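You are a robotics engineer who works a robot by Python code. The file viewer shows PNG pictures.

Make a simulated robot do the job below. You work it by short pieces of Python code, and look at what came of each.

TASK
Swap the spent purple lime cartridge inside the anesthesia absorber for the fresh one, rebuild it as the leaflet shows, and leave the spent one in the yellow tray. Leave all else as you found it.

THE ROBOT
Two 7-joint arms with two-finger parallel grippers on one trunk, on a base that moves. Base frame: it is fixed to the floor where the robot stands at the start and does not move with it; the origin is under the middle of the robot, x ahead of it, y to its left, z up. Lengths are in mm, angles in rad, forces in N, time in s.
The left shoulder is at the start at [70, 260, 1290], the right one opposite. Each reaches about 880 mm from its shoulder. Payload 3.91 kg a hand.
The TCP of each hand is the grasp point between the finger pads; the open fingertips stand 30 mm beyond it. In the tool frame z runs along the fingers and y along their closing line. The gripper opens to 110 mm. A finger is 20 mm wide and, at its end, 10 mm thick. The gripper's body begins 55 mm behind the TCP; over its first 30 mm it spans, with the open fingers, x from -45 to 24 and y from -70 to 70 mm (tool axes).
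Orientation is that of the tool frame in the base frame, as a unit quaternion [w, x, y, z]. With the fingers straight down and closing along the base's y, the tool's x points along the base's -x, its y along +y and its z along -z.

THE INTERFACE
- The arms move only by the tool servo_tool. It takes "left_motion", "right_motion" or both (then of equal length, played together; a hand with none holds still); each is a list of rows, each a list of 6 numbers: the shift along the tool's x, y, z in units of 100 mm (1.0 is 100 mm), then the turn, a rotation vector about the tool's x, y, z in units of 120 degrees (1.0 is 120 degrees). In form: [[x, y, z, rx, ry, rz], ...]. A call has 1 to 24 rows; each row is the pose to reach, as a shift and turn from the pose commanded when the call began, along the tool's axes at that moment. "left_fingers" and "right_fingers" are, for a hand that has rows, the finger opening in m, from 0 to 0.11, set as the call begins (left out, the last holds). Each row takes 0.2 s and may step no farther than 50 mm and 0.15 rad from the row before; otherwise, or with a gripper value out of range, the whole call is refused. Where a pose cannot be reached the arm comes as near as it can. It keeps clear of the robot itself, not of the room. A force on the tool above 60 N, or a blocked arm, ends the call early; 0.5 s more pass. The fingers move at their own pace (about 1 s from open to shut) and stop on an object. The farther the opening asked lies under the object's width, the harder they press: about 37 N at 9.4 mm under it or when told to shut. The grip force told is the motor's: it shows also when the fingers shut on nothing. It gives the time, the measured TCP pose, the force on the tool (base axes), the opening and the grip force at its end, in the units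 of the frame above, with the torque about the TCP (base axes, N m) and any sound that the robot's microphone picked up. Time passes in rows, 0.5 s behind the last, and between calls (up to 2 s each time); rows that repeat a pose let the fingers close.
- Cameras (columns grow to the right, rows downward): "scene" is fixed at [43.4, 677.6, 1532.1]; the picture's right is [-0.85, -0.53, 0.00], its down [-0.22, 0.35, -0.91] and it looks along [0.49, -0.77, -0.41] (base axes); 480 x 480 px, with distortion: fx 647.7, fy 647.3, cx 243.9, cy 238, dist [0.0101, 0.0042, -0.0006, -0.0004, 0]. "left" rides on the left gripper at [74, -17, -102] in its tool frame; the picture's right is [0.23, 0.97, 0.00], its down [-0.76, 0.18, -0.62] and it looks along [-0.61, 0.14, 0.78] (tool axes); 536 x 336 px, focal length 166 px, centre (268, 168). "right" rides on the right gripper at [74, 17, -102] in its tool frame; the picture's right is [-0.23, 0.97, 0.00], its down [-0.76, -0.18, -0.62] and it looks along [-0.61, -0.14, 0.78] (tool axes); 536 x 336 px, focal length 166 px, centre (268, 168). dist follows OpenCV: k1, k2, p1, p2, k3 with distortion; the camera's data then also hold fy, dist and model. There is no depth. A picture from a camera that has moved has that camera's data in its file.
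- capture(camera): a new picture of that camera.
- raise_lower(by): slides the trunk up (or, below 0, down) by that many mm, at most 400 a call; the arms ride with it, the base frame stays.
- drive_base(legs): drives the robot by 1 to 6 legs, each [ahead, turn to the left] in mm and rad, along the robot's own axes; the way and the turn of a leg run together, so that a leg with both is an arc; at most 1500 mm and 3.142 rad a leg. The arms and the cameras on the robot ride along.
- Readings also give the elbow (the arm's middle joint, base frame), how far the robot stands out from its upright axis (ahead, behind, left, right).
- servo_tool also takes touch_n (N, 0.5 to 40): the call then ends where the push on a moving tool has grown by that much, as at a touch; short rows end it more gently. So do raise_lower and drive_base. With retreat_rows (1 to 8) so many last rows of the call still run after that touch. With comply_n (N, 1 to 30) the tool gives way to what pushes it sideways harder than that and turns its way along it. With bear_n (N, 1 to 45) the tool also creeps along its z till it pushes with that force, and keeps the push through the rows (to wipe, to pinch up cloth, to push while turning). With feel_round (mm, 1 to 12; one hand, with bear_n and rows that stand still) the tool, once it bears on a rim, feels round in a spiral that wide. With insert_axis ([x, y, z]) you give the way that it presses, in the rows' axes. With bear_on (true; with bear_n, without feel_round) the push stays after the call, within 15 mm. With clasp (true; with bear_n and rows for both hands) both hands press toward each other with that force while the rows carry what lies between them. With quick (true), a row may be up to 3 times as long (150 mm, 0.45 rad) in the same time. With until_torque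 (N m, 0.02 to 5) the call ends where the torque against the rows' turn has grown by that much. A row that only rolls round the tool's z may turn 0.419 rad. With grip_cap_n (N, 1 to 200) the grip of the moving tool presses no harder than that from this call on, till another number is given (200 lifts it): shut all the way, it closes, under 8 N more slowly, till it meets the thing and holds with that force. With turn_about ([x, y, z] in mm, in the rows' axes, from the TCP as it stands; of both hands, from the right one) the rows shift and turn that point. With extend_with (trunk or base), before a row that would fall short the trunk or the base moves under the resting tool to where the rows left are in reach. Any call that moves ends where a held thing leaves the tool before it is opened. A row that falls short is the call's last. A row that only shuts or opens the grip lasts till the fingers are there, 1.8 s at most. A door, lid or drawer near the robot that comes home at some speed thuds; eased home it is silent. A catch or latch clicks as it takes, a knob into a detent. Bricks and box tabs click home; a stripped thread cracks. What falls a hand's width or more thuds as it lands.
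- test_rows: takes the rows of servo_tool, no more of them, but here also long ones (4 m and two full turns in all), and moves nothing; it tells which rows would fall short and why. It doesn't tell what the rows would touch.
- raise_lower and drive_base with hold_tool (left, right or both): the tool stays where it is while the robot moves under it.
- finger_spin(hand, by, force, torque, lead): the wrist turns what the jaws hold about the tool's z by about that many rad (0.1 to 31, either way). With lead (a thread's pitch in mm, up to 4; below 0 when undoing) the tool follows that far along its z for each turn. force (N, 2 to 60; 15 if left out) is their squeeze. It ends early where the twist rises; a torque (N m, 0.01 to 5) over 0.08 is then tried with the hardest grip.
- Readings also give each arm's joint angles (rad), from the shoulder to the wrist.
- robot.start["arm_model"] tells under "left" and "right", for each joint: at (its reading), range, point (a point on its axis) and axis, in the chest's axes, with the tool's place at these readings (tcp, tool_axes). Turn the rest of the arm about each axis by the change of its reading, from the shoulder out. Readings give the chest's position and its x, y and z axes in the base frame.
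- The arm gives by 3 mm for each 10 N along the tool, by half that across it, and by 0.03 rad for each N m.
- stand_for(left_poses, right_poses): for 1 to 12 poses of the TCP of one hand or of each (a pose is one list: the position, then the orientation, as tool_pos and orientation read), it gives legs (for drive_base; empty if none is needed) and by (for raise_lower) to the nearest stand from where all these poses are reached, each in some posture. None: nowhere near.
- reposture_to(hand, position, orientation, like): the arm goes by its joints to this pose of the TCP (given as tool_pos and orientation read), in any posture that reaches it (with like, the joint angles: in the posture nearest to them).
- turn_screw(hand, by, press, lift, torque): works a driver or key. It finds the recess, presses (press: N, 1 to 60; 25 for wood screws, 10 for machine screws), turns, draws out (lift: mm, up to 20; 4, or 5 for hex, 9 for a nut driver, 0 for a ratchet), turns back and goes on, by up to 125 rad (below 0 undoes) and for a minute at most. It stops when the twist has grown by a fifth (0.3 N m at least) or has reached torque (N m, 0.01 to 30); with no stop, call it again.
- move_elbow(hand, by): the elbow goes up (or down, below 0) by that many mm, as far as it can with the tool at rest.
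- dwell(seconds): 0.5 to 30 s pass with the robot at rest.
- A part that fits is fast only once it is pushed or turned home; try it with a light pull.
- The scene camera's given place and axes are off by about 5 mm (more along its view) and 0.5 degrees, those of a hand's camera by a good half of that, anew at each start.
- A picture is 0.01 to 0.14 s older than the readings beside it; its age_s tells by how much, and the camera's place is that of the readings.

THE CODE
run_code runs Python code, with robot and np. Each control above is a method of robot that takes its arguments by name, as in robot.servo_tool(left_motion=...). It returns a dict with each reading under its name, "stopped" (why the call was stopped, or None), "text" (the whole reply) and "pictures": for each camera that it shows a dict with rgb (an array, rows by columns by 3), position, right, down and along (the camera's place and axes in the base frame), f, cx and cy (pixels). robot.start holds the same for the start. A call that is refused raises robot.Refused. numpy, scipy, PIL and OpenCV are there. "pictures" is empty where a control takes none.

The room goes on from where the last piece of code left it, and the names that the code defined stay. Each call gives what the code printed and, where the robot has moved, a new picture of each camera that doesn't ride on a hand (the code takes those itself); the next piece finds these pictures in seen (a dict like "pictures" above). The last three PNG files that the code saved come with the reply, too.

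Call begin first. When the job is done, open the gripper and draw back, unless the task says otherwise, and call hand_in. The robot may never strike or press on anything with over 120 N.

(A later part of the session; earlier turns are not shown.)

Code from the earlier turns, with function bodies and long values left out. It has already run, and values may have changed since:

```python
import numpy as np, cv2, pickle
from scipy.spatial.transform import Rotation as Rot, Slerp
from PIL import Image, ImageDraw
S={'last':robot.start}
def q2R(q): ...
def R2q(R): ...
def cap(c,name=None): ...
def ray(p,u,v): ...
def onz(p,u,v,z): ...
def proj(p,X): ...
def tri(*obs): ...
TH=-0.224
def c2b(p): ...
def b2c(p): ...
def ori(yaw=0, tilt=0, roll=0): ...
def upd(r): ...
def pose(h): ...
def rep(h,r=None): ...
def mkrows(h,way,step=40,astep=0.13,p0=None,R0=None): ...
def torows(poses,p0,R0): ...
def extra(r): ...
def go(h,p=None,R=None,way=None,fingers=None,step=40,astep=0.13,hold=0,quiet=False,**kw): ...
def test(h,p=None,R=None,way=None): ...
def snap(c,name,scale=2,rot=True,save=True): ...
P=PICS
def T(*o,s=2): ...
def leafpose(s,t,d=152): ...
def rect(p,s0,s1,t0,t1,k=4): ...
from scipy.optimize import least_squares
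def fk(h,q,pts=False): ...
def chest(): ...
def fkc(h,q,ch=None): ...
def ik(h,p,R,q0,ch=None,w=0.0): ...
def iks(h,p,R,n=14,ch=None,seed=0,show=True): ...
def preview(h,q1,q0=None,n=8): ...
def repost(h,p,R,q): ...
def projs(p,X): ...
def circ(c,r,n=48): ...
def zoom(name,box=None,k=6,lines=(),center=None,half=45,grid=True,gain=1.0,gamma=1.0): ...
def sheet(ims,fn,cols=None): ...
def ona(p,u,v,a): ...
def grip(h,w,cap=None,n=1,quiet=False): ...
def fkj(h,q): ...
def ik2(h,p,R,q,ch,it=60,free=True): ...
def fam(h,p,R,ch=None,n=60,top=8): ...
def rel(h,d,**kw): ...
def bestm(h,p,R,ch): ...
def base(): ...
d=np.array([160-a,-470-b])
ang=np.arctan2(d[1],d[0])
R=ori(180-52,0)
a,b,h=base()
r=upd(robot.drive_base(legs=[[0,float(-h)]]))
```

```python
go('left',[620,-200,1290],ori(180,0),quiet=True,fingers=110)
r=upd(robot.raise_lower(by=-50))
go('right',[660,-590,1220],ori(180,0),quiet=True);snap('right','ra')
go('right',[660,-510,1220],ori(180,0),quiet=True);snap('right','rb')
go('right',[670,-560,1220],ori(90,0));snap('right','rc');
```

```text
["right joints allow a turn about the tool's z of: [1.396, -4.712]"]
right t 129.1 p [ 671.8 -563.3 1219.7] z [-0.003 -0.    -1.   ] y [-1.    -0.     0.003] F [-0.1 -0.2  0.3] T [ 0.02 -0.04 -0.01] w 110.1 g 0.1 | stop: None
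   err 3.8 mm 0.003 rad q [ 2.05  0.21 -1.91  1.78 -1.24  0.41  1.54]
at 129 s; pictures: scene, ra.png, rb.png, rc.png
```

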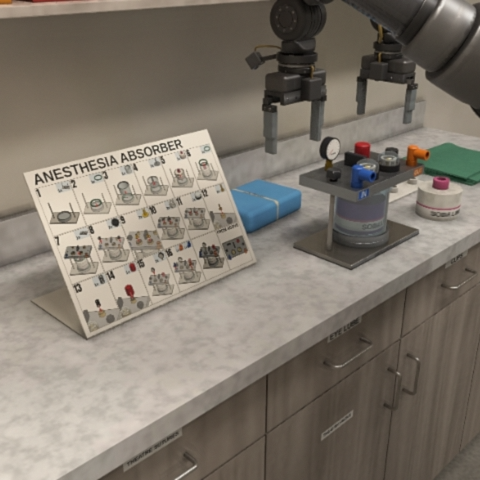

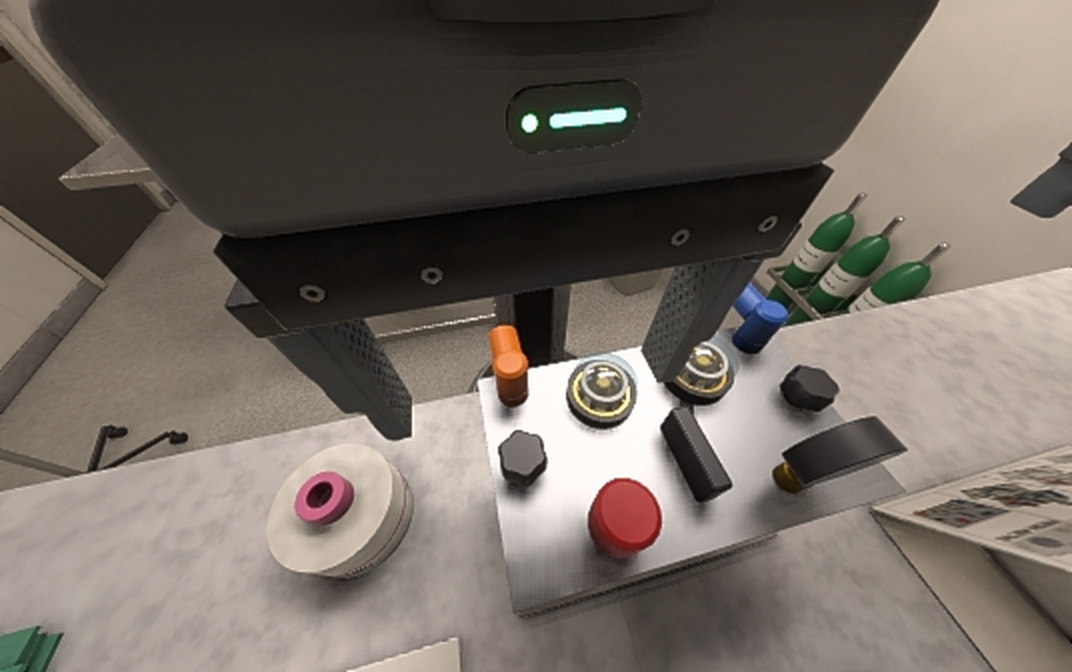

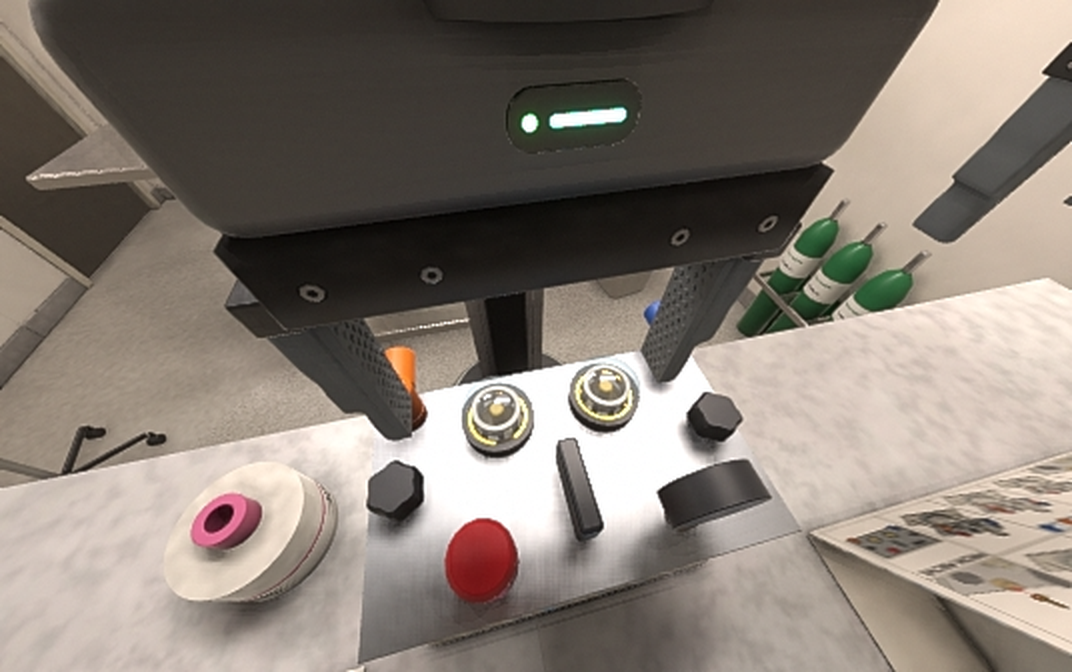

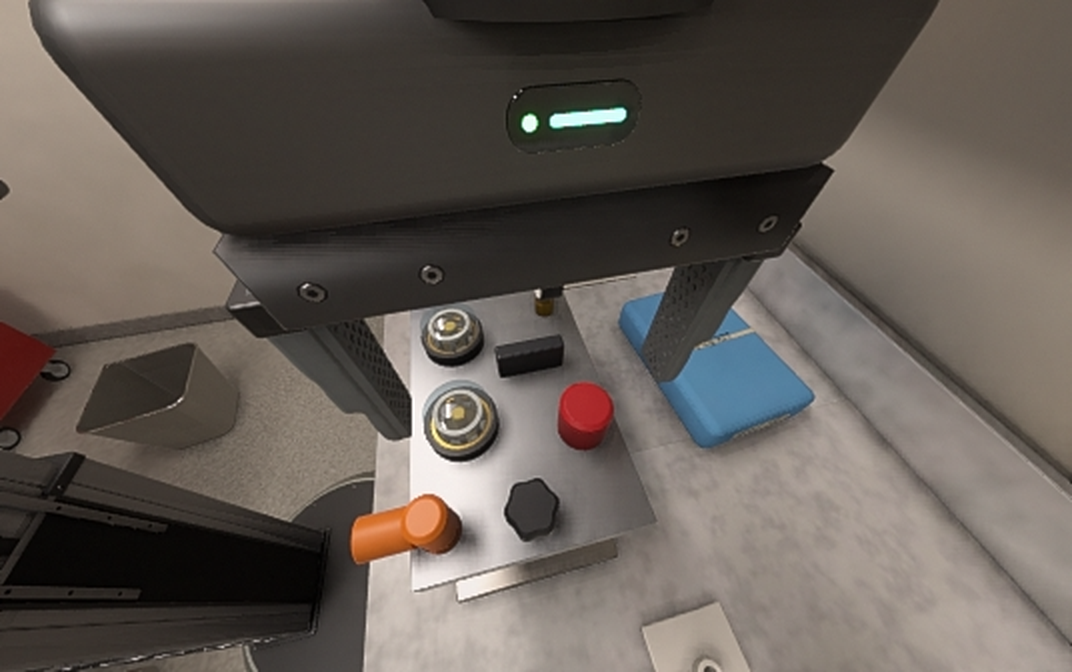

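```python
def csnap(h,name,save=False):
    p=snap(h,name,save=save);p['tool']=pose(h);p['hand']=h;return p
VR=[]
for i,(a,b,z,yaw) in enumerate([(640,-600,1215,40),(660,-580,1225,90),(680,-570,1215,135),(670,-580,1215,180),(680,-560,1215,225),(680,-580,1215,270),(670,-580,1270,270),(690,-560,1280,180),(670,-600,1280,90)]):
    r=go('right',[a,b,z],ori(yaw,0),quiet=True,hold=1);csnap('right','cr%d'%i);VR.append('cr%d'%i)
go('right',[640,-780,1250],ori(180,0),quiet=True)
VL=[]
for i,(a,b,z,yaw) in enumerate([(670,-400,1230,180),(680,-410,1220,135),(670,-400,1220,90),(670,-400,1280,90),(690,-420,1280,180),(680,-410,1220,225),(670,-400,1220,270),(640,-390,1220,320),(670,-380,1280,270)]):
    r=go('left',[a,b,z],ori(yaw,0),quiet=True,hold=1);csnap('left','cl%d'%i);VL.append('cl%d'%i)
sheet([Image.fromarray(P[n]['rgb']) for n in VR],'a.png',3)
sheet([Image.fromarray(P[n]['rgb']) for n in VL],'b.png',3)
```

```text
at 170 s; pictures: scene, a.png, b.png
```

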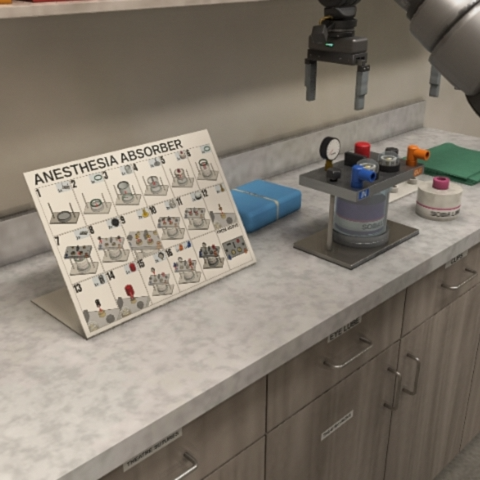

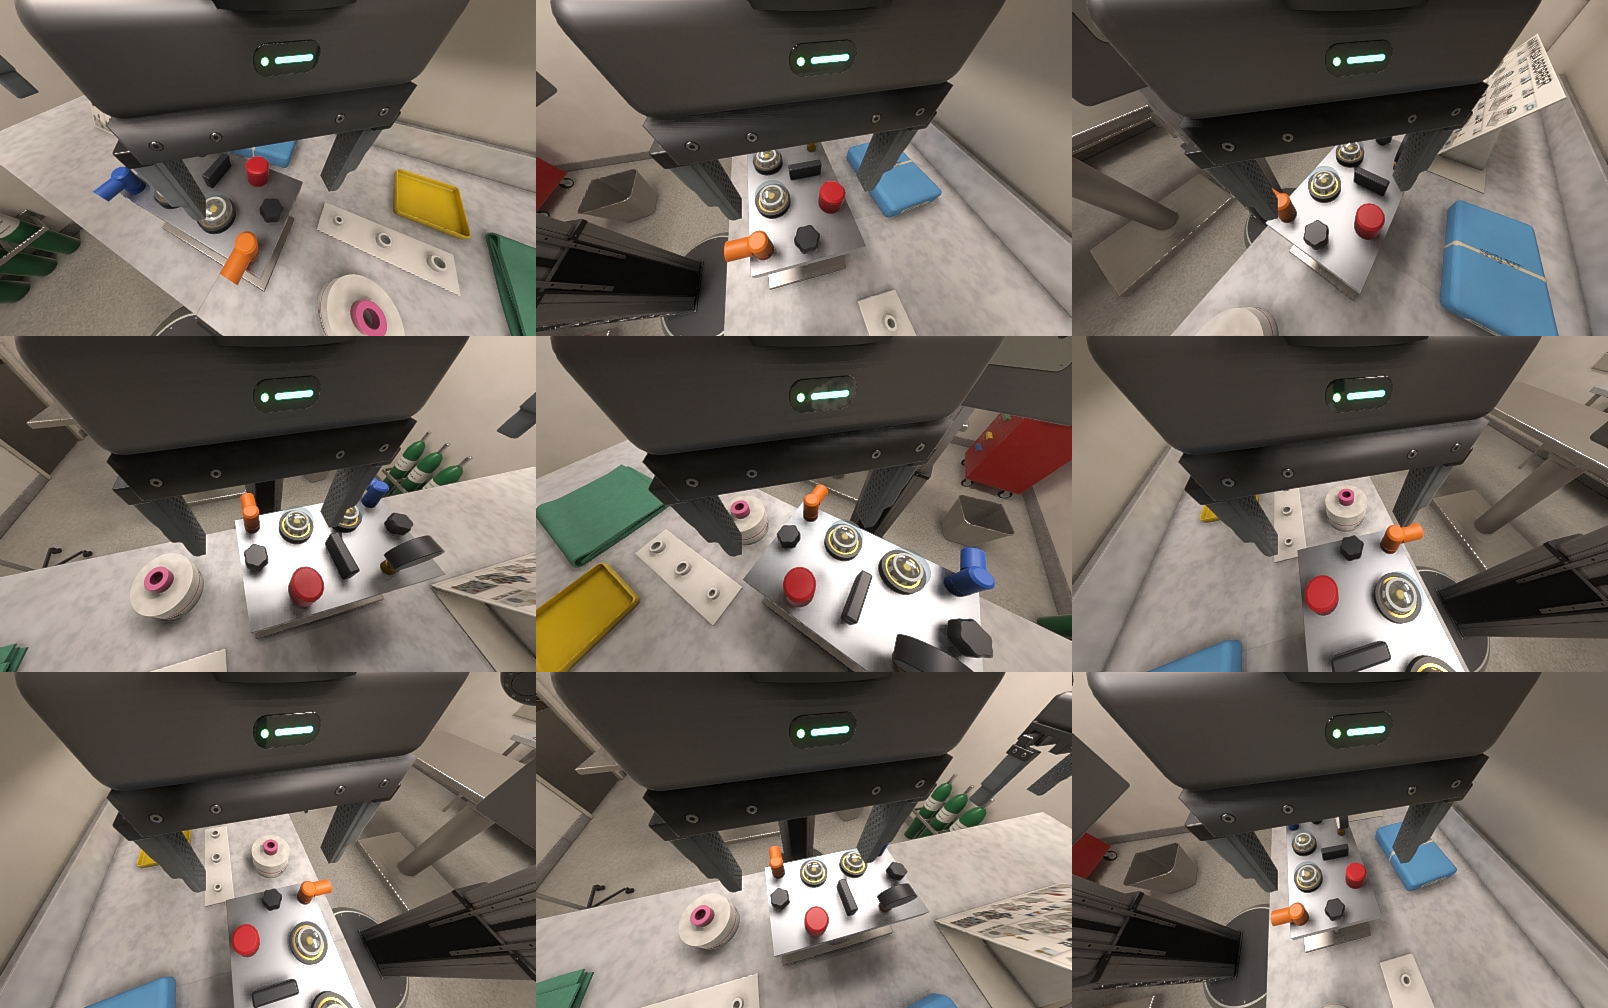

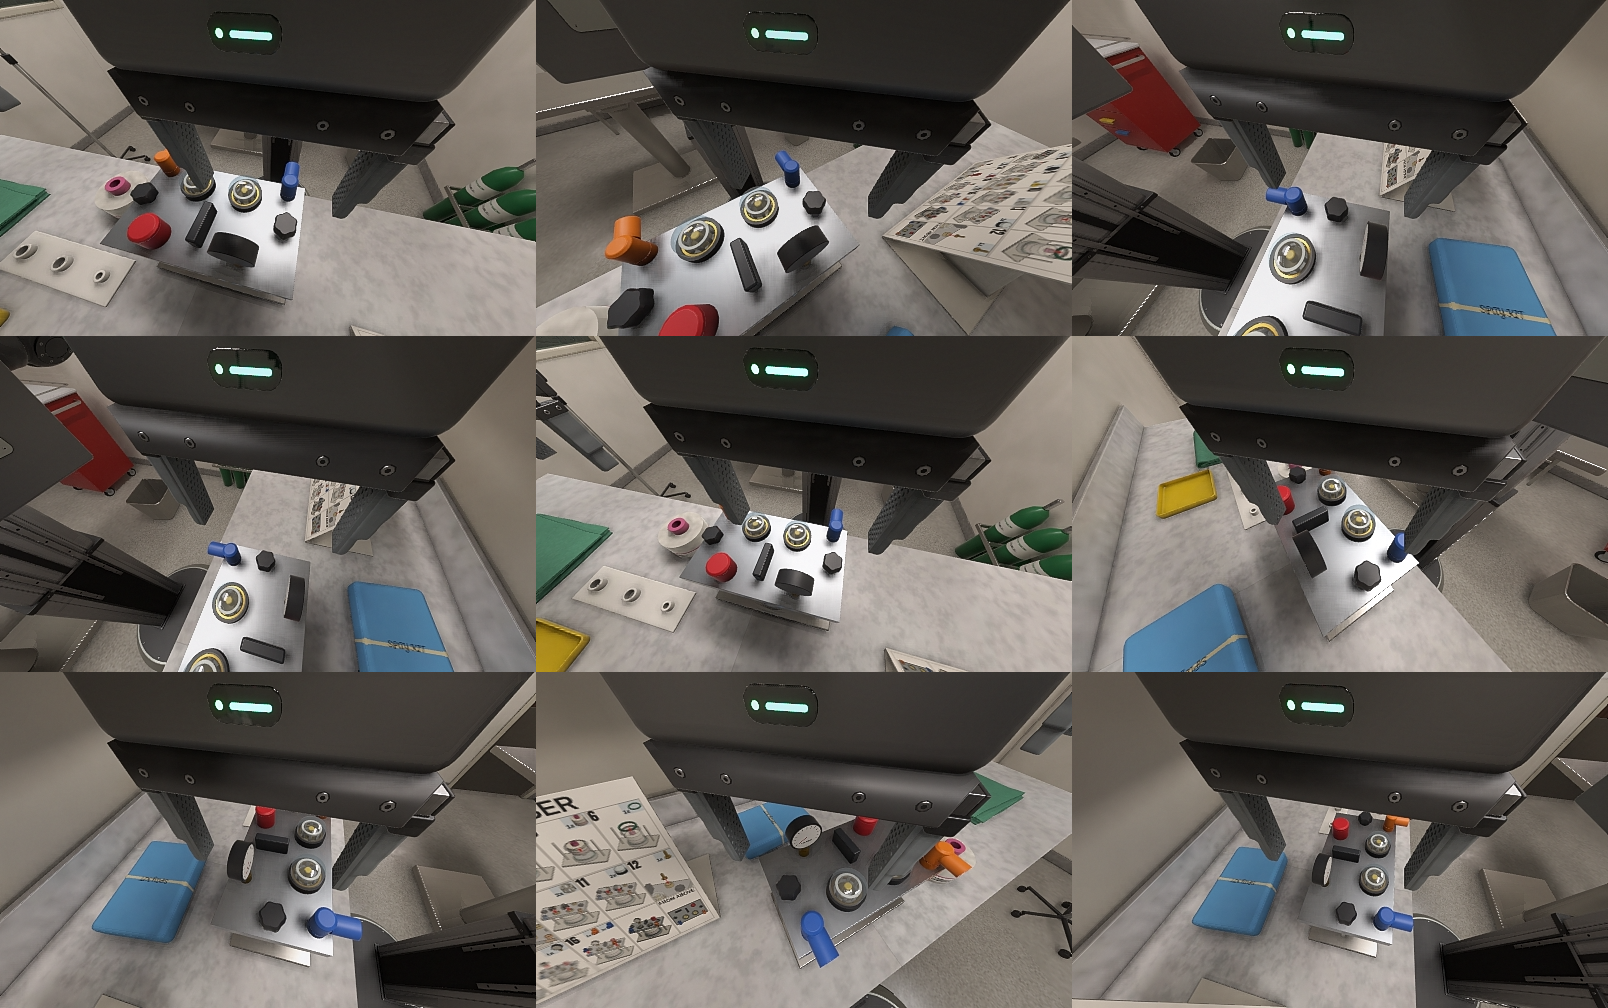

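```python
from scipy import ndimage as ndi
def blob(p,X,kind,rad=24):
    a=p['rgb'].astype(float);u,v=projs(p,X)[0]
    d=np.linalg.norm(np.array(X)-p['position']);zz=(np.array(X)-p['position'])@p['along']
    if not(15<u<520 and 150<v<325):return None
    if kind=='red': m=(a[...,0]>1.9*a[...,1])&(a[...,0]>1.9*a[...,2])&(a[...,0]>50)&(a[...,1]<1.35*a[...,2]+6)
    else:
        g=a.mean(2);y0,y1,x0,x1=int(max(v-22,0)),int(v+22),int(max(u-22,0)),int(u+22)
        lo=np.median(g[int(v)-2:int(v)+3,int(u)-2:int(u)+3]);hi=np.percentile(g[y0:y1,x0:x1],60)
        m=g<(lo+min(hi,130))/2+4
        m=ndi.binary_opening(m,iterations=1)
    lab,n=ndi.label(m);l=lab[int(v),int(u)]
    if l==0:return None
    mm=ndi.binary_fill_holes(lab==l);ys,xs=np.nonzero(mm)
    area=len(ys)*(zz/p['f'])**2*(zz/d)
    if ys.max()>=335:return None
    return xs.mean()+.5,ys.mean()+.5,area
G={'red':([721,-552,1105],'red'),'nR':([673,-597,1100],'k'),'nL':([673,-380,1100],'k'),'fin':([697,-489,1100],'k')}
OBS=[]
for n in VR+VL+['ra','rb','rc']:
    if 'hand' not in P[n]:continue
    for k,(X,kind) in G.items():
        b_=blob(P[n],X,kind)
        if b_: OBS.append((n,k)+b_)
for o in OBS:print(o[0],o[1],'%.1f %.1f %.0f'%o[2:],(np.array(o[2:4])-projs(P[o[0]],G[o[1]][0])[0]).round(1))
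```

```text
cr0 red 257.4 171.4 1522 [-7.3  2.5]
cr0 nR 272.5 210.5 963 [-4.7  4.6]
cr0 nL 257.9 76.4 118837 [ 91.2 -78.7]
cr0 fin 218.0 170.8 1420 [-6.9  3.5]
cr1 red 295.3 196.8 1373 [-8.5 -2.7]
cr1 nR 273.3 241.2 1026 [-7.   1.5]
cr1 fin 269.6 170.3 1403 [-7.1 -1. ]
cr2 red 297.2 220.9 1153 [ -5.5 -11.3]
cr2 nR 247.6 245.5 230 [-3.2  1.2]
cr2 fin 300.2 184.1 1295 [-4.7 -4.8]
cr3 red 306.1 250.1 1026 [  2.7 -14.4]
cr3 nR 256.4 231.9 257 [ 0.5 -0.2]
cr3 nL 396.7 192.5 603 [-6.2 -5.5]
cr3 fin 339.2 224.7 753 [-3.6 -6.8]
cr4 red 263.6 249.4 1048 [10.4 -9.3]
cr4 nR 251.5 208.0 361 [4.8 0.2]
cr4 nL 419.1 305.2 482 [ -7.7 -12.6]
cr4 fin 313.4 269.7 389 [ 1.  -3.1]
cr5 red 249.8 258.8 1192 [11.2  0.8]
cr5 nR 277.7 212.7 979 [ 7.9 -1.2]
cr6 red 245.7 268.4 1160 [ 9.6 -0.1]
cr6 nR 270.6 227.8 917 [ 7.2 -2. ]
cr7 red 280.4 248.7 960 [  1.9 -11.7]
cr7 nR 244.4 234.6 236 [ 0.6 -1.6]
cr7 nL 357.5 204.6 465 [-4.5 -2.4]
cr7 fin 309.4 229.1 501 [-1.9 -5.6]
cr8 red 283.7 203.2 1323 [-7.7 -2.8]
cr8 nR 265.0 239.6 1050 [-6.4  1.1]
cr8 fin 263.5 180.5 1431 [-6.7 -1.2]
cl0 red 148.4 230.1 1274 [  4.3 -11.3]
cl0 nR 144.6 195.3 890 [ 2.7 -7.2]
cl0 nL 283.2 235.5 275 [-0.1 -1.1]
cl0 fin 200.6 230.4 1032 [ 1.1 -5. ]
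cl1 nR 106.0 309.6 364 [  3.6 -11.7]
cl1 nL 278.4 210.4 376 [-3.7 -1. ]
cl1 fin 211.7 270.7 1092 [-3.4 -6.2]
cl2 nL 265.7 211.5 1007 [-6.5 -1.8]
cl3 nL 266.2 225.8 861 [-6.4 -3. ]
cl3 fin 266.7 315.0 932 [-5.9 -2.8]
cl4 red 185.1 230.8 1262 [ 4.2 -8.7]
cl4 nR 176.4 200.5 885 [ 2.4 -6.5]
cl4 nL 294.3 234.3 242 [ 0.5 -1.2]
cl4 fin 227.3 227.7 1118 [ 2.1 -6.8]
cl5 nL 289.9 246.1 450 [2.7 0.9]
cl5 fin 238.0 206.3 2966 [ 4.9 16.5]
cl6 nL 270.6 244.5 1027 [7. 1.]
cl6 fin 252.7 181.4 3318 [-12.5   9. ]
cl7 nR 323.3 69.3 99418 [-40.3 -89.1]
cl7 nL 252.9 215.5 939 [1.9 4.4]
cl7 fin 309.5 173.8 1427 [4.2 3. ]
cl8 red 268.7 156.4 1515 [4.4 0.4]
cl8 nL 272.7 241.5 994 [5.1 0.9]
cl8 fin 260.1 190.4 2977 [-8.3  8.1]
at 170 s; pictures: none, as the robot has not moved
```

```python
G={'red':([709,-553,1108],'red'),'nR':([663,-597,1098],'k'),'nL':([665,-380,1098],'k'),'fin':([688,-489,1100],'k')}
def blob(p,X,kind):
    a=p['rgb'].astype(float);u,v=projs(p,X)[0]
    d=np.linalg.norm(np.array(X)-p['position']);zz=(np.array(X)-p['position'])@p['along']
    if not(15<u<520 and 150<v<325):return None
    if kind=='red': m=(a[...,0]>1.7*a[...,1])&(a[...,0]>1.7*a[...,2])&(a[...,0]>50)&(a[...,1]<1.35*a[...,2]+6)
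    else:
        g=a.mean(2);y0,y1,x0,x1=int(max(v-22,0)),int(v+22),int(max(u-22,0)),int(u+22)
        lo=np.percentile(g[int(v)-5:int(v)+6,int(u)-5:int(u)+6],80);hi=np.percentile(g[y0:y1,x0:x1],62)
        m=g<lo+0.4*(hi-lo)
        m=ndi.binary_opening(m,iterations=1)
    lab,n=ndi.label(m);l=lab[int(v),int(u)]
    if l==0:return None
    mm=ndi.binary_fill_holes(lab==l);ys,xs=np.nonzero(mm)
    area=len(ys)*(zz/p['f'])**2*(zz/d)
    if ys.max()>=335 or area>1800 or area<700:return None
    return xs.mean()+.5,ys.mean()+.5,area
OBS=[]
for n in VR+VL:
    for k,(X,kind) in G.items():
        b_=blob(P[n],X,kind)
        if b_: OBS.append((n,k)+b_)
OBS=[o for o in OBS if not(o[0]=='cl8' and o[1]=='red')]
def corr(p,x):
    tp,R=p['tool'];q=dict(p);dR=R@Rot.from_rotvec(x[3:]).as_matrix()@R.T
    q['position']=p['position']+R@x[:3]
    for k in('right','down','along'):q[k]=dR@p[k]
    return q
ks=list(G)
def res(x):
    he={'right':x[:6],'left':x[6:12]};X=x[12:].reshape(-1,3);r=[]
    for n,k,u,v,_ in OBS:
        r+=list((projs(corr(P[n],he[P[n]['hand']]),X[ks.index(k)])[0]-[u,v])/0.6)
    return np.r_[r,x[:3]/2,x[3:6]/0.004,x[6:9]/2,x[9:12]/0.004]
s=least_squares(res,np.r_[np.zeros(12),np.array([G[k][0] for k in ks],float).ravel()],loss='soft_l1',x_scale=np.r_[[1,1,1,.002,.002,.002]*2,np.ones(12)])
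print(s.x[:6].round(4),s.x[6:12].round(4));print(dict(zip(ks,s.x[12:].reshape(-1,3).round(1))))
for o,e in zip(OBS,s.fun[:2*len(OBS)].reshape(-1,2)*0.6):print(o[0],o[1],'%.0f'%o[4],e.round(1),end=' | ')
HE={'right':s.x[:6].copy(),'left':s.x[6:12].copy()}
```

```text
[-0.598  1.058 -1.97   0.     0.002  0.011] [-0.859  0.401  2.124  0.003 -0.001 -0.001]
{'red': array([ 708.5, -547. , 1112.8]), 'nR': array([ 663.6, -595.6, 1102.5]), 'nL': array([ 664. , -380.1, 1103.2]), 'fin': array([ 689.2, -487.4, 1102.7])}
cr0 red 1472 [ 0.2 -0.6] | cr0 nR 901 [1.1 0.2] | cr0 fin 1108 [ 1.3 -0.9] | cr1 red 1360 [-0.5 -0.9] | cr1 nR 1024 [-0.  -1.1] | cr1 fin 1115 [ 0.7 -0.4] | cr2 red 1212 [-1.   0.6] | cr2 nR 1048 [-0.4  0.5] | cr2 fin 1196 [-0.   0.3] | cr3 red 1163 [-1.  -0.6] | cr3 nR 1041 [-0.  -0.4] | cr3 nL 1032 [0.7 0.1] | cr3 fin 1101 [-0.  -1.7] | cr4 red 1169 [-0.3  0.2] | cr4 nR 1102 [ 0.2 -0.3] | cr4 fin 1235 [ 0.1 -1. ] | cr5 red 1247 [0.5 0.2] | cr5 nR 1071 [-0.3  0.3] | cr6 red 1222 [-0.   1.3] | cr6 nR 1100 [0.2 1.2] | cr7 red 1098 [-0.5  0.1] | cr7 nR 1051 [0.1 0.8] | cr7 fin 1753 [-1.4  9.9] | cr8 red 1338 [ 0.2 -0.1] | cr8 fin 1571 [1.7 0.4] | cl0 red 1397 [0.6 0.5] | cl0 nR 1033 [-0.2  0. ] | cl0 nL 1072 [0.2 0.5] | cl0 fin 1475 [ 1.5 -0.3] | cl1 nL 1077 [-0.1  0.4] | cl1 fin 1263 [ 0.3 -2.5] | cl2 nL 1170 [-0.7 -1.5] | cl3 nL 1023 [-0.1  0.5] | cl3 fin 945 [-0.4  0.4] | cl4 red 1366 [ 0.  -0.2] | cl4 nR 1170 [ 0.1 -0.7] | cl4 nL 1029 [-1.   0.3] | cl4 fin 1266 [0.1 0.8] | cl5 red 743 [-4.5  0.6] | cl5 nL 1102 [ 0.4 -1. ] | cl6 nL 1014 [-0.4  0.2] | cl6 fin 1194 [-0.1  0.2] | cl7 red 1063 [ 1.5 -3.9] | cl7 nL 903 [0.3 0.1] | cl7 fin 1375 [-1.7 -0.5] | cl8 nL 991 [0.2 0.1] |
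at 170 s; pictures: none, as the robot has not moved
```

```python
for h in HE: HE[h][2]=0
_snap=snap
def csnap(h,name,save=False):
    p=_snap(h,name,save=save);p['tool']=pose(h);p['hand']=h;p=corr(p,HE[h]);P[name]=p;return p
go('left',[640,-250,1250],ori(180,0),quiet=True)
way=[([680,-760,1200],ori(90,10)),([680,-720,1120],ori(90,45))]
test('right',way=way)
go('right',way=way)
csnap('right','rs1',True);
```

```text
every row is in reach
   ["right joints allow a turn about the tool's z of: [2.094, -4.014]"]
right t 177.4 p [ 678.8 -720.9 1120.3] z [ 0.007  0.701 -0.713] y [-1.     0.006 -0.004] F [ 0.1  0.  -0.7] T [-0.03 -0.01  0.  ] w 110.1 g 0.2 | stop: None
   err 1.5 mm 0.011 rad q [ 1.71  0.97 -2.    1.8  -0.62  0.51  0.98]
at 177 s; pictures: scene, rs1.png
```

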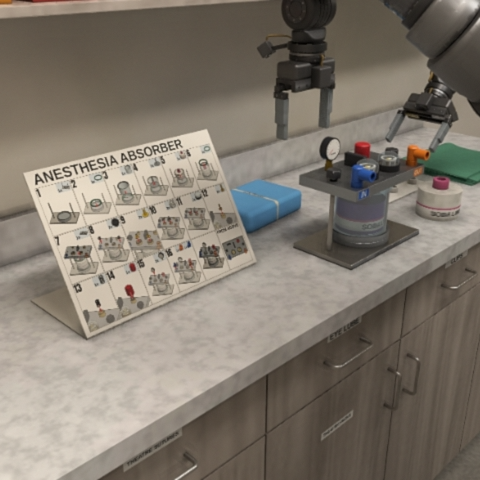

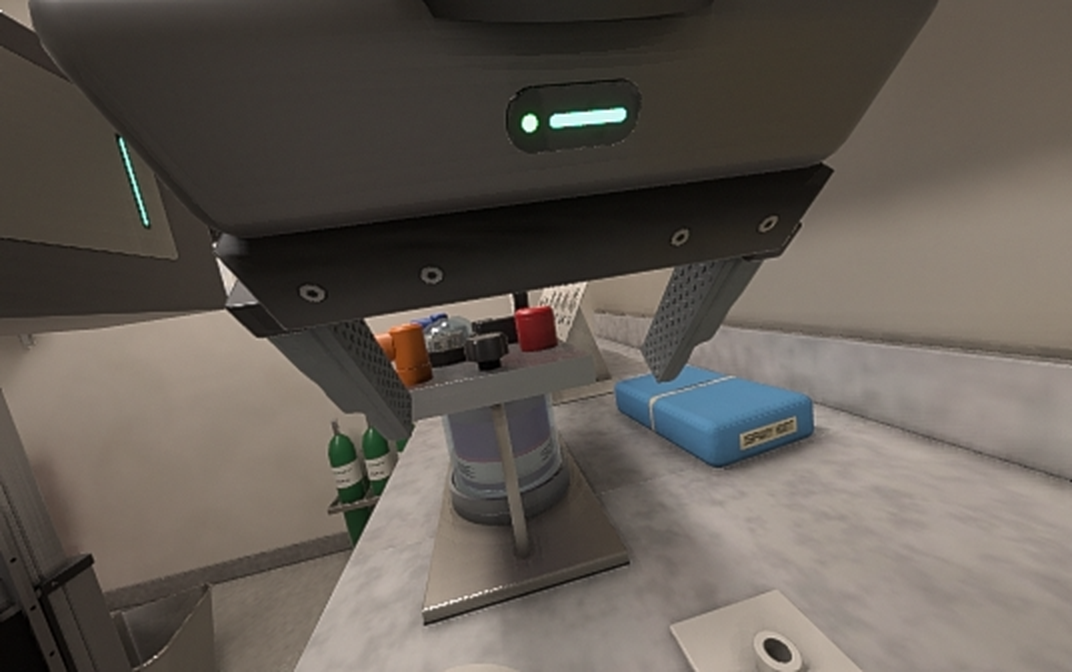

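```python
go('right',[715,-680,1040],ori(95,50),step=25)
csnap('right','rs2',True)
cx,cy=663.8,-487.9
def box(c,da,db,z):return np.array([[c[0]+i*da,c[1]+j*db,z] for i,j in[(-1,-1),(-1,1),(1,1),(1,-1),(-1,-1)]])
L=[box((cx,cy),75,128,1083),box((cx,cy),75,128,1063),circ([663.6,-595.6,1110],17),circ([663.6,-595.6,1095],17),box((cx,cy),78,138,924),circ([cx,cy,924],68),circ([cx,cy,945],68)]
sheet([zoom('rs1',(190,140,330,320),k=5,lines=L),zoom('rs2',(170,120,310,300),k=5,lines=L)],'a.png')
```

```text
["right joints allow a turn about the tool's z of: [2.443, -4.014]"]
right t 178.8 p [ 716.8 -680.  1041.6] z [-0.072  0.766 -0.638] y [-0.996 -0.092  0.002] F [ 0.5 -0.2 -0.3] T [-0.    0.02  0.03] w 110.1 g 0.0 | stop: None
   err 2.4 mm 0.008 rad q [ 1.51  0.77 -2.02  1.51 -0.46  0.65  0.85]
at 179 s; pictures: scene, rs2.png, a.png
```

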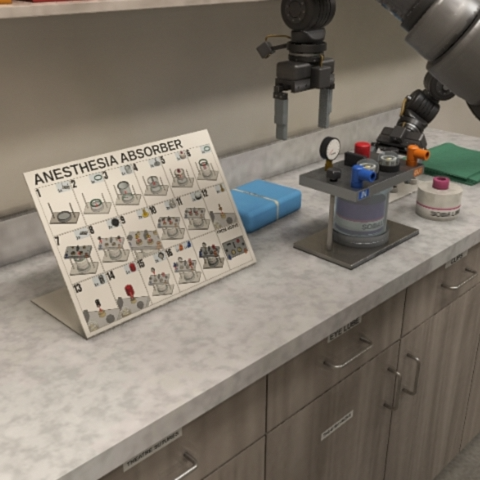

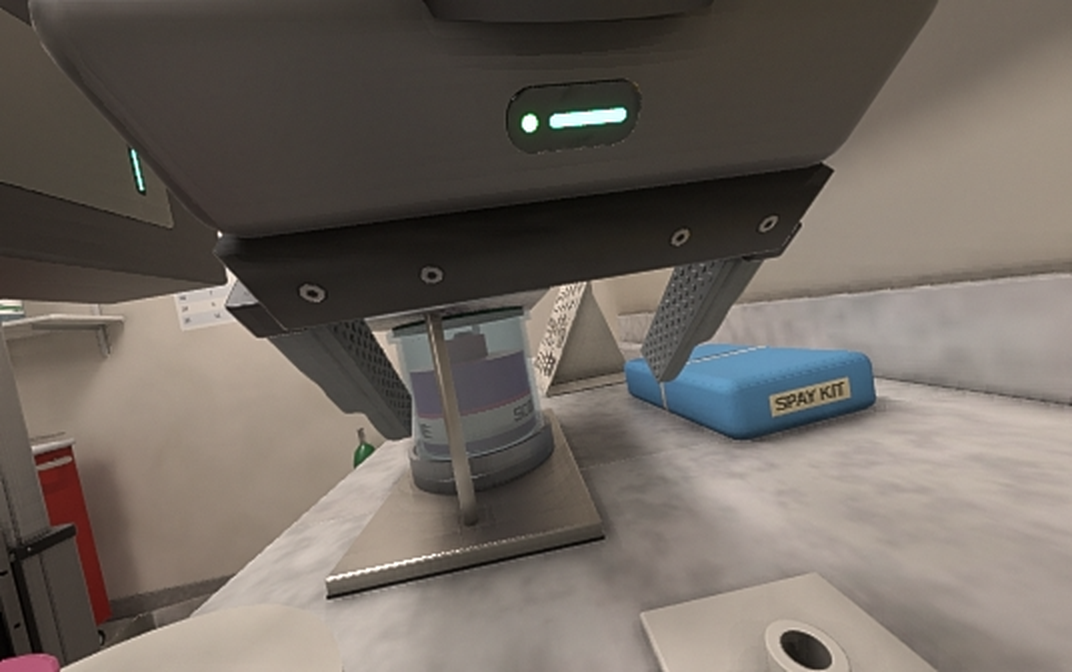

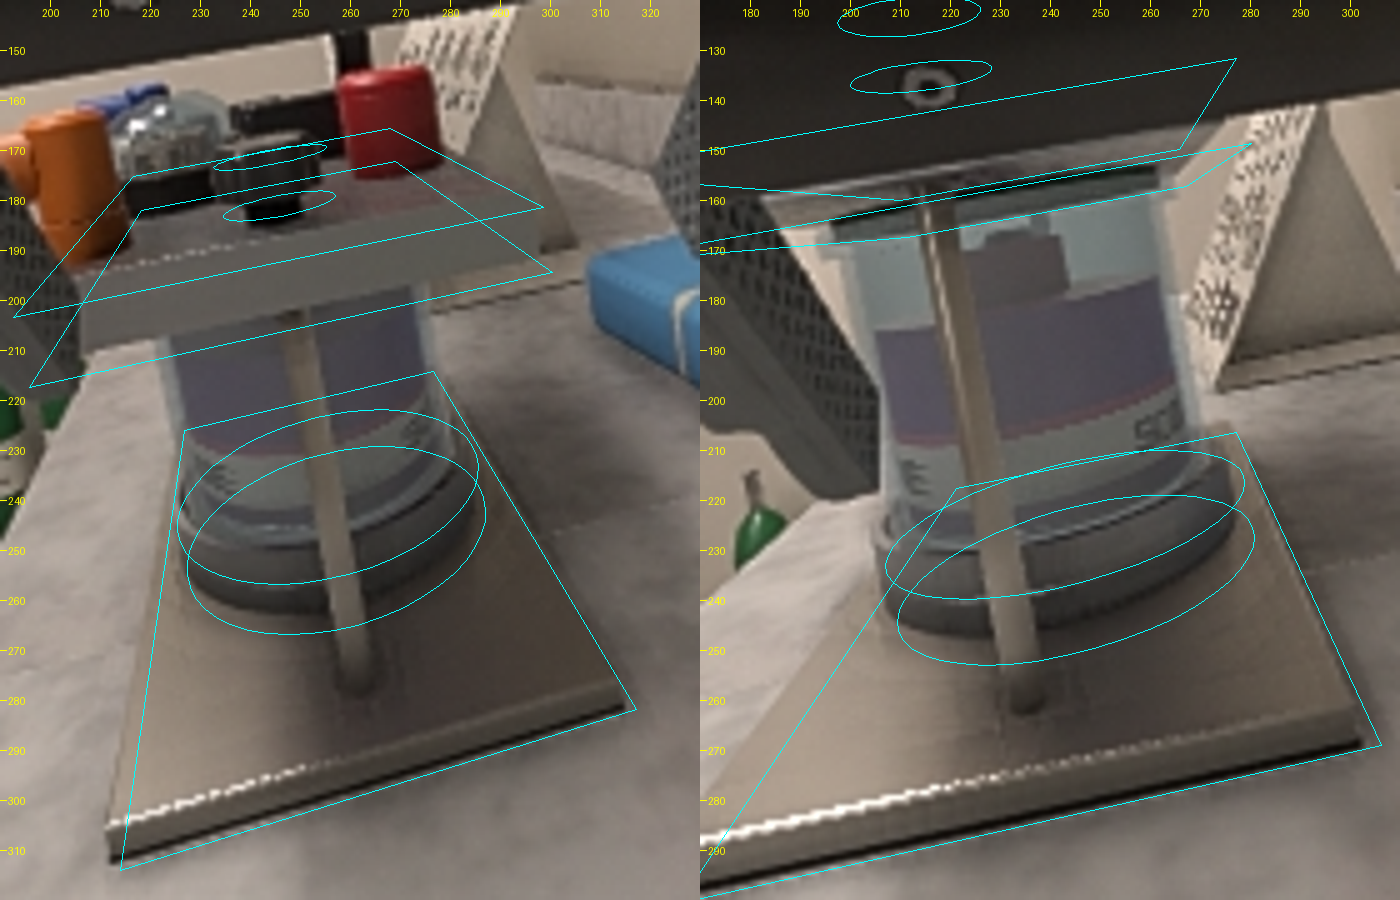

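```python
for n in VR+VL:
    if not P[n].get('corr'): P[n]=corr(P[n],HE[P[n]['hand']]);P[n]['corr']=1
print('baseFR',T(('rs1',423,610),('rs2',328,578),('rc',457,586)))
print('baseBR',T(('rs1',627,554),('rs2',601,524),('rc',617,540)))
print('headBR',T(('rs1',595,360),('rc',656,521),('ra',513,613),('rb',358,657)))
print('headFR',T(('rc',414,591),('ra',478,378),('rb',366,414)))
print('headBL',T(('ra',906,490),('rb',802,531)))
print('strip',T(('rs1',777,590),('rs2',818,573),('rc',718,603)),T(('rs1',670,625),('rs2',640,612),('rc',642,627)))
L=[box((cx,cy),75,128,1090),box((cx,cy),75,128,1068),circ([663.6,-595.6,1113],17),circ([663.6,-595.6,1098],17),circ([663.6,-595.6,1090],9),circ([708.5,-547,1135],18),circ([708.5,-547,1092],18),box((689,-487.5),25,6,1118)]
sheet([zoom('rs1',(190,140,310,220),k=7),zoom('rs1',(190,140,310,220),k=7,lines=L),zoom('cr3',(220,160,340,280),k=7,lines=L),zoom('cr1',(200,160,320,280),k=7,lines=L)],'a.png',2)
```

```text
baseFR (array([ 580.541, -610.778,  926.813]), [1.5, 3.8, 4.0])
baseBR (array([ 743.249, -607.868,  920.149]), [2.5, 3.8, 4.2])
headBR (array([ 735.38 , -616.413, 1086.413]), [1.8, 1.8, 0.2, 2.6])
headFR (array([ 595.618, -617.565, 1100.561]), [2.9, 3.6, 6.1])
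headBL (array([ 734.39 , -361.003, 1093.762]), [0.5, 0.5])
strip (array([ 818.362, -676.108,  923.929]), [0.6, 0.8, 1.2]) (array([ 740.817, -675.876,  925.549]), [0.6, 2.0, 2.2])
at 179 s; pictures: a.png
```

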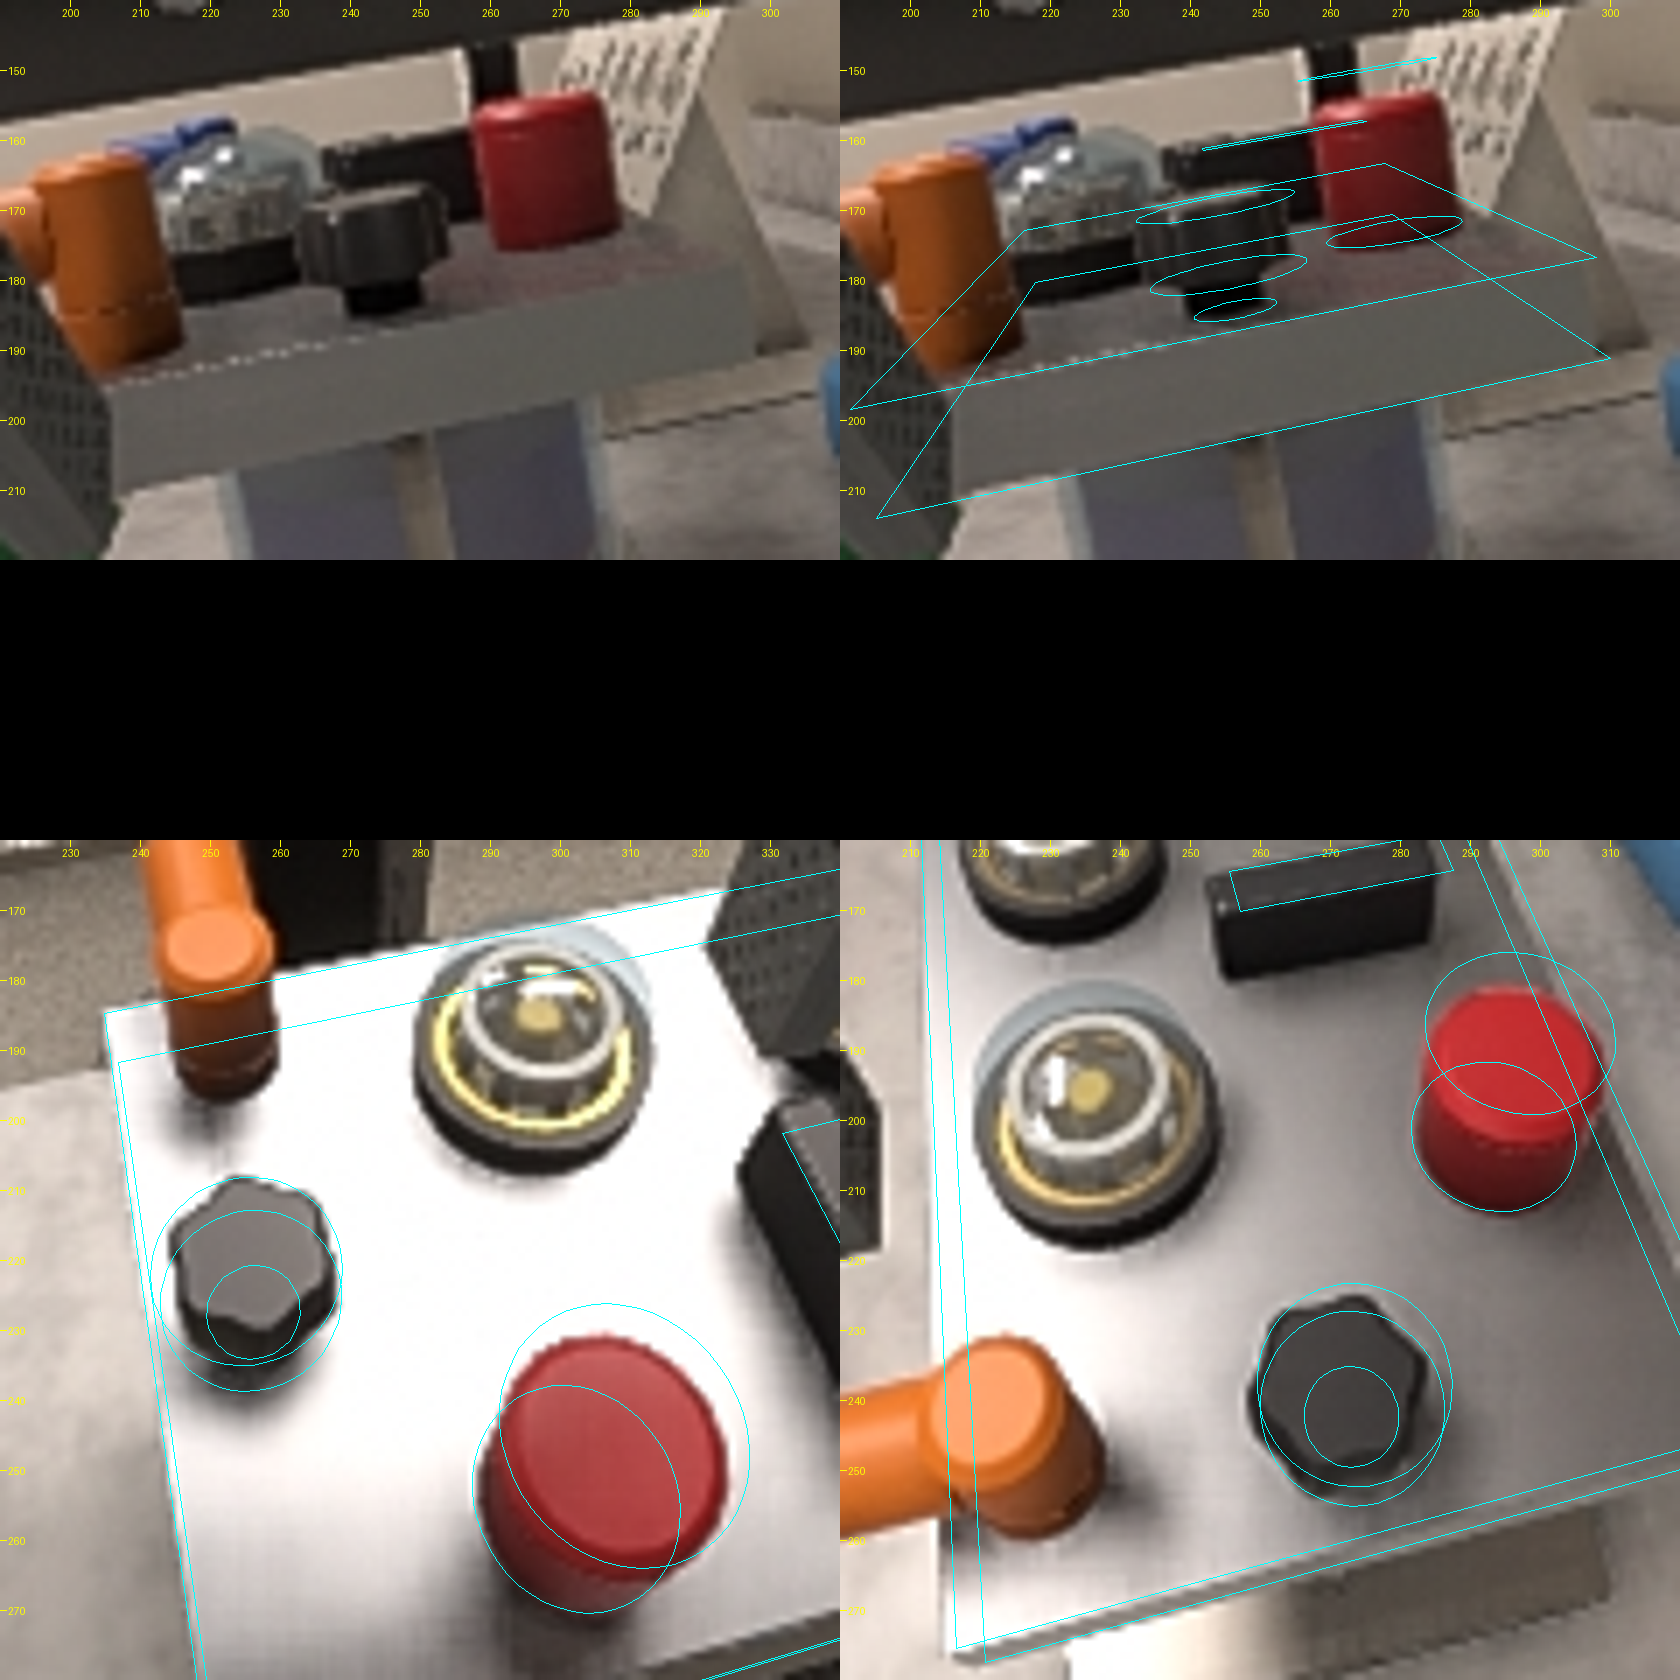

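```python
def ortho(name,c,z,half=30,k=8,marks=(),gain=1.0,gamma=1.0,hb=None):
    # up = +a, left = +b
    p=P[name];hb=hb or half
    bb,aa=np.meshgrid(c[1]+hb-(np.arange(2*hb*k)+.5)/k,c[0]+half-(np.arange(2*half*k)+.5)/k)
    uv=projs(p,np.c_[aa.ravel(),bb.ravel(),np.full(aa.size,z)])-0.5
    a=cv2.remap(p['rgb'],uv[:,0].reshape(aa.shape).astype('f4'),uv[:,1].reshape(aa.shape).astype('f4'),cv2.INTER_CUBIC)
    if gain!=1 or gamma!=1: a=np.clip(255*(a/255.*gain)**gamma,0,255).astype('u1')
    im=Image.fromarray(a);d=ImageDraw.Draw(im);x0,y0=hb*k,half*k
    d.line([(x0-6,y0),(x0+6,y0)],fill='cyan');d.line([(x0,y0-6),(x0,y0+6)],fill='cyan')
    for r in marks:d.ellipse([x0-r*k,y0-r*k,x0+r*k,y0+r*k],outline='cyan')
    d.text((3,3),name,fill='yellow')
    return im
go('right',way=[([690,-720,1150],ori(95,35)),([663.6,-640,1200],ori(120,0)),([663.6,-595.6,1180],ori(180,0))],quiet=True,fingers=60)
csnap('right','n1')
go('right',[663.6,-595.6,1180],ori(90,0),quiet=True,hold=1);csnap('right','n2')
go('right',[663.6,-595.6,1180],ori(0+25,0),quiet=True,hold=1);csnap('right','n3')
go('right',[663.6,-595.6,1180],ori(135,0),quiet=True,hold=1);csnap('right','n4')
NR=np.array([663.6,-595.6]);NL=np.array([664,-380.1])
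sheet([ortho(n,NR,1113,25,7,[16],gamma=0.6) for n in['n1','n2','n3','n4']]+[ortho(n,NL,1113,25,7,[16],gamma=0.6) for n in['cl0','cl2','cl6','cl7']],'a.png',4)
```

```text
at 192 s; pictures: scene, a.png
```

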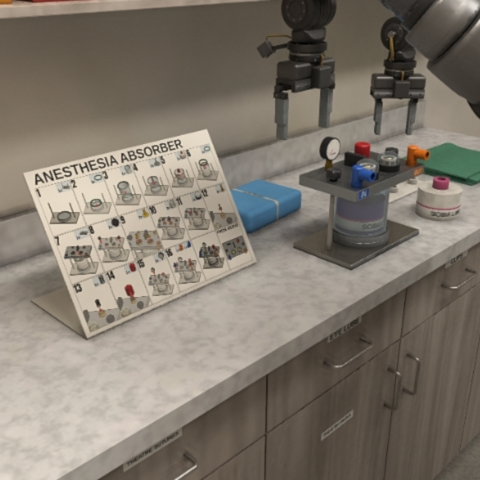

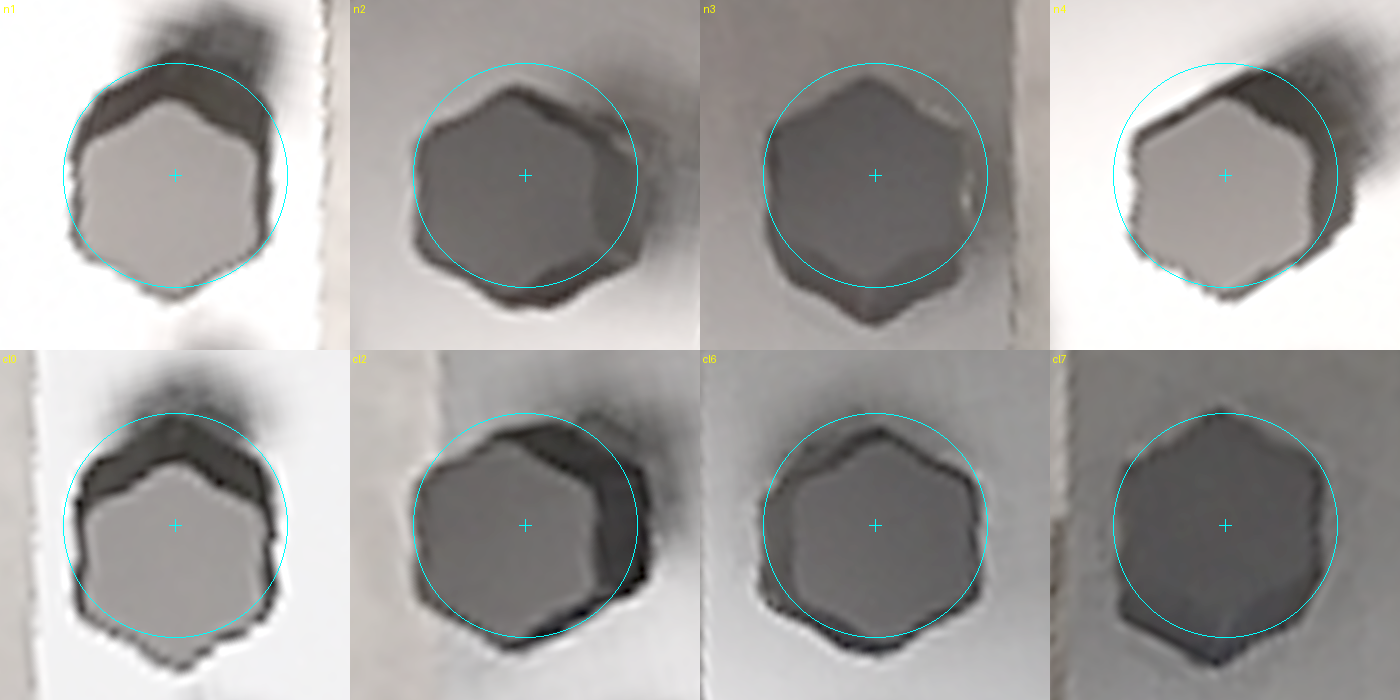

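```python
NR=np.array([662.3,-594.8]);NL=np.array([662.4,-379.8])
go('right',[*NR,1160],ori(180,0),fingers=42,quiet=True)
go('right',[*NR,1135],ori(180,0),step=10,hold=1)
csnap('right','n5')
rel('right',[0,0,-20],touch_n=3,step=2.5)
zoom('n5',center=[*NR,1113],half=60,k=6).save('a.png')
```

```text
["right joints allow a turn about the tool's z of: [2.967, -3.142]"]
right t 194.5 p [ 662.2 -593.9 1134.5] z [-0.004 -0.004 -1.   ] y [-0.005 -1.     0.004] F [-0.8  0.8 -0.1] T [-0.02 -0.    0.04] w 42.1 g 0.1 | stop: None
   err 1.0 mm 0.007 rad q [ 2.03  0.21 -2.2   1.89 -0.95  0.27  0.04]
   ["right joints allow a turn about the tool's z of: [2.967, -3.142]", "stopped in row 7 (right hand): the force on the tool changed by as much as was asked; the commanded pose now lies on the row's line, as far along as the tool got"]
right t 196.4 p [ 662.7 -592.9 1121. ] z [-0.002 -0.002 -1.   ] y [-0.004 -1.     0.002] F [0.1 0.  0.4] T [0.04 0.01 0.  ] w 42.0 g 0.0 | stop: stopped in row 7 (right hand): the force on the tool changed by as much as was asked; the commanded pose now lies on the row's line, as far along as the tool got
   err 6.6 mm 0.003 rad q [ 2.    0.21 -2.21  1.88 -0.94  0.25  0.04]
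at 196 s; pictures: scene, a.png
```

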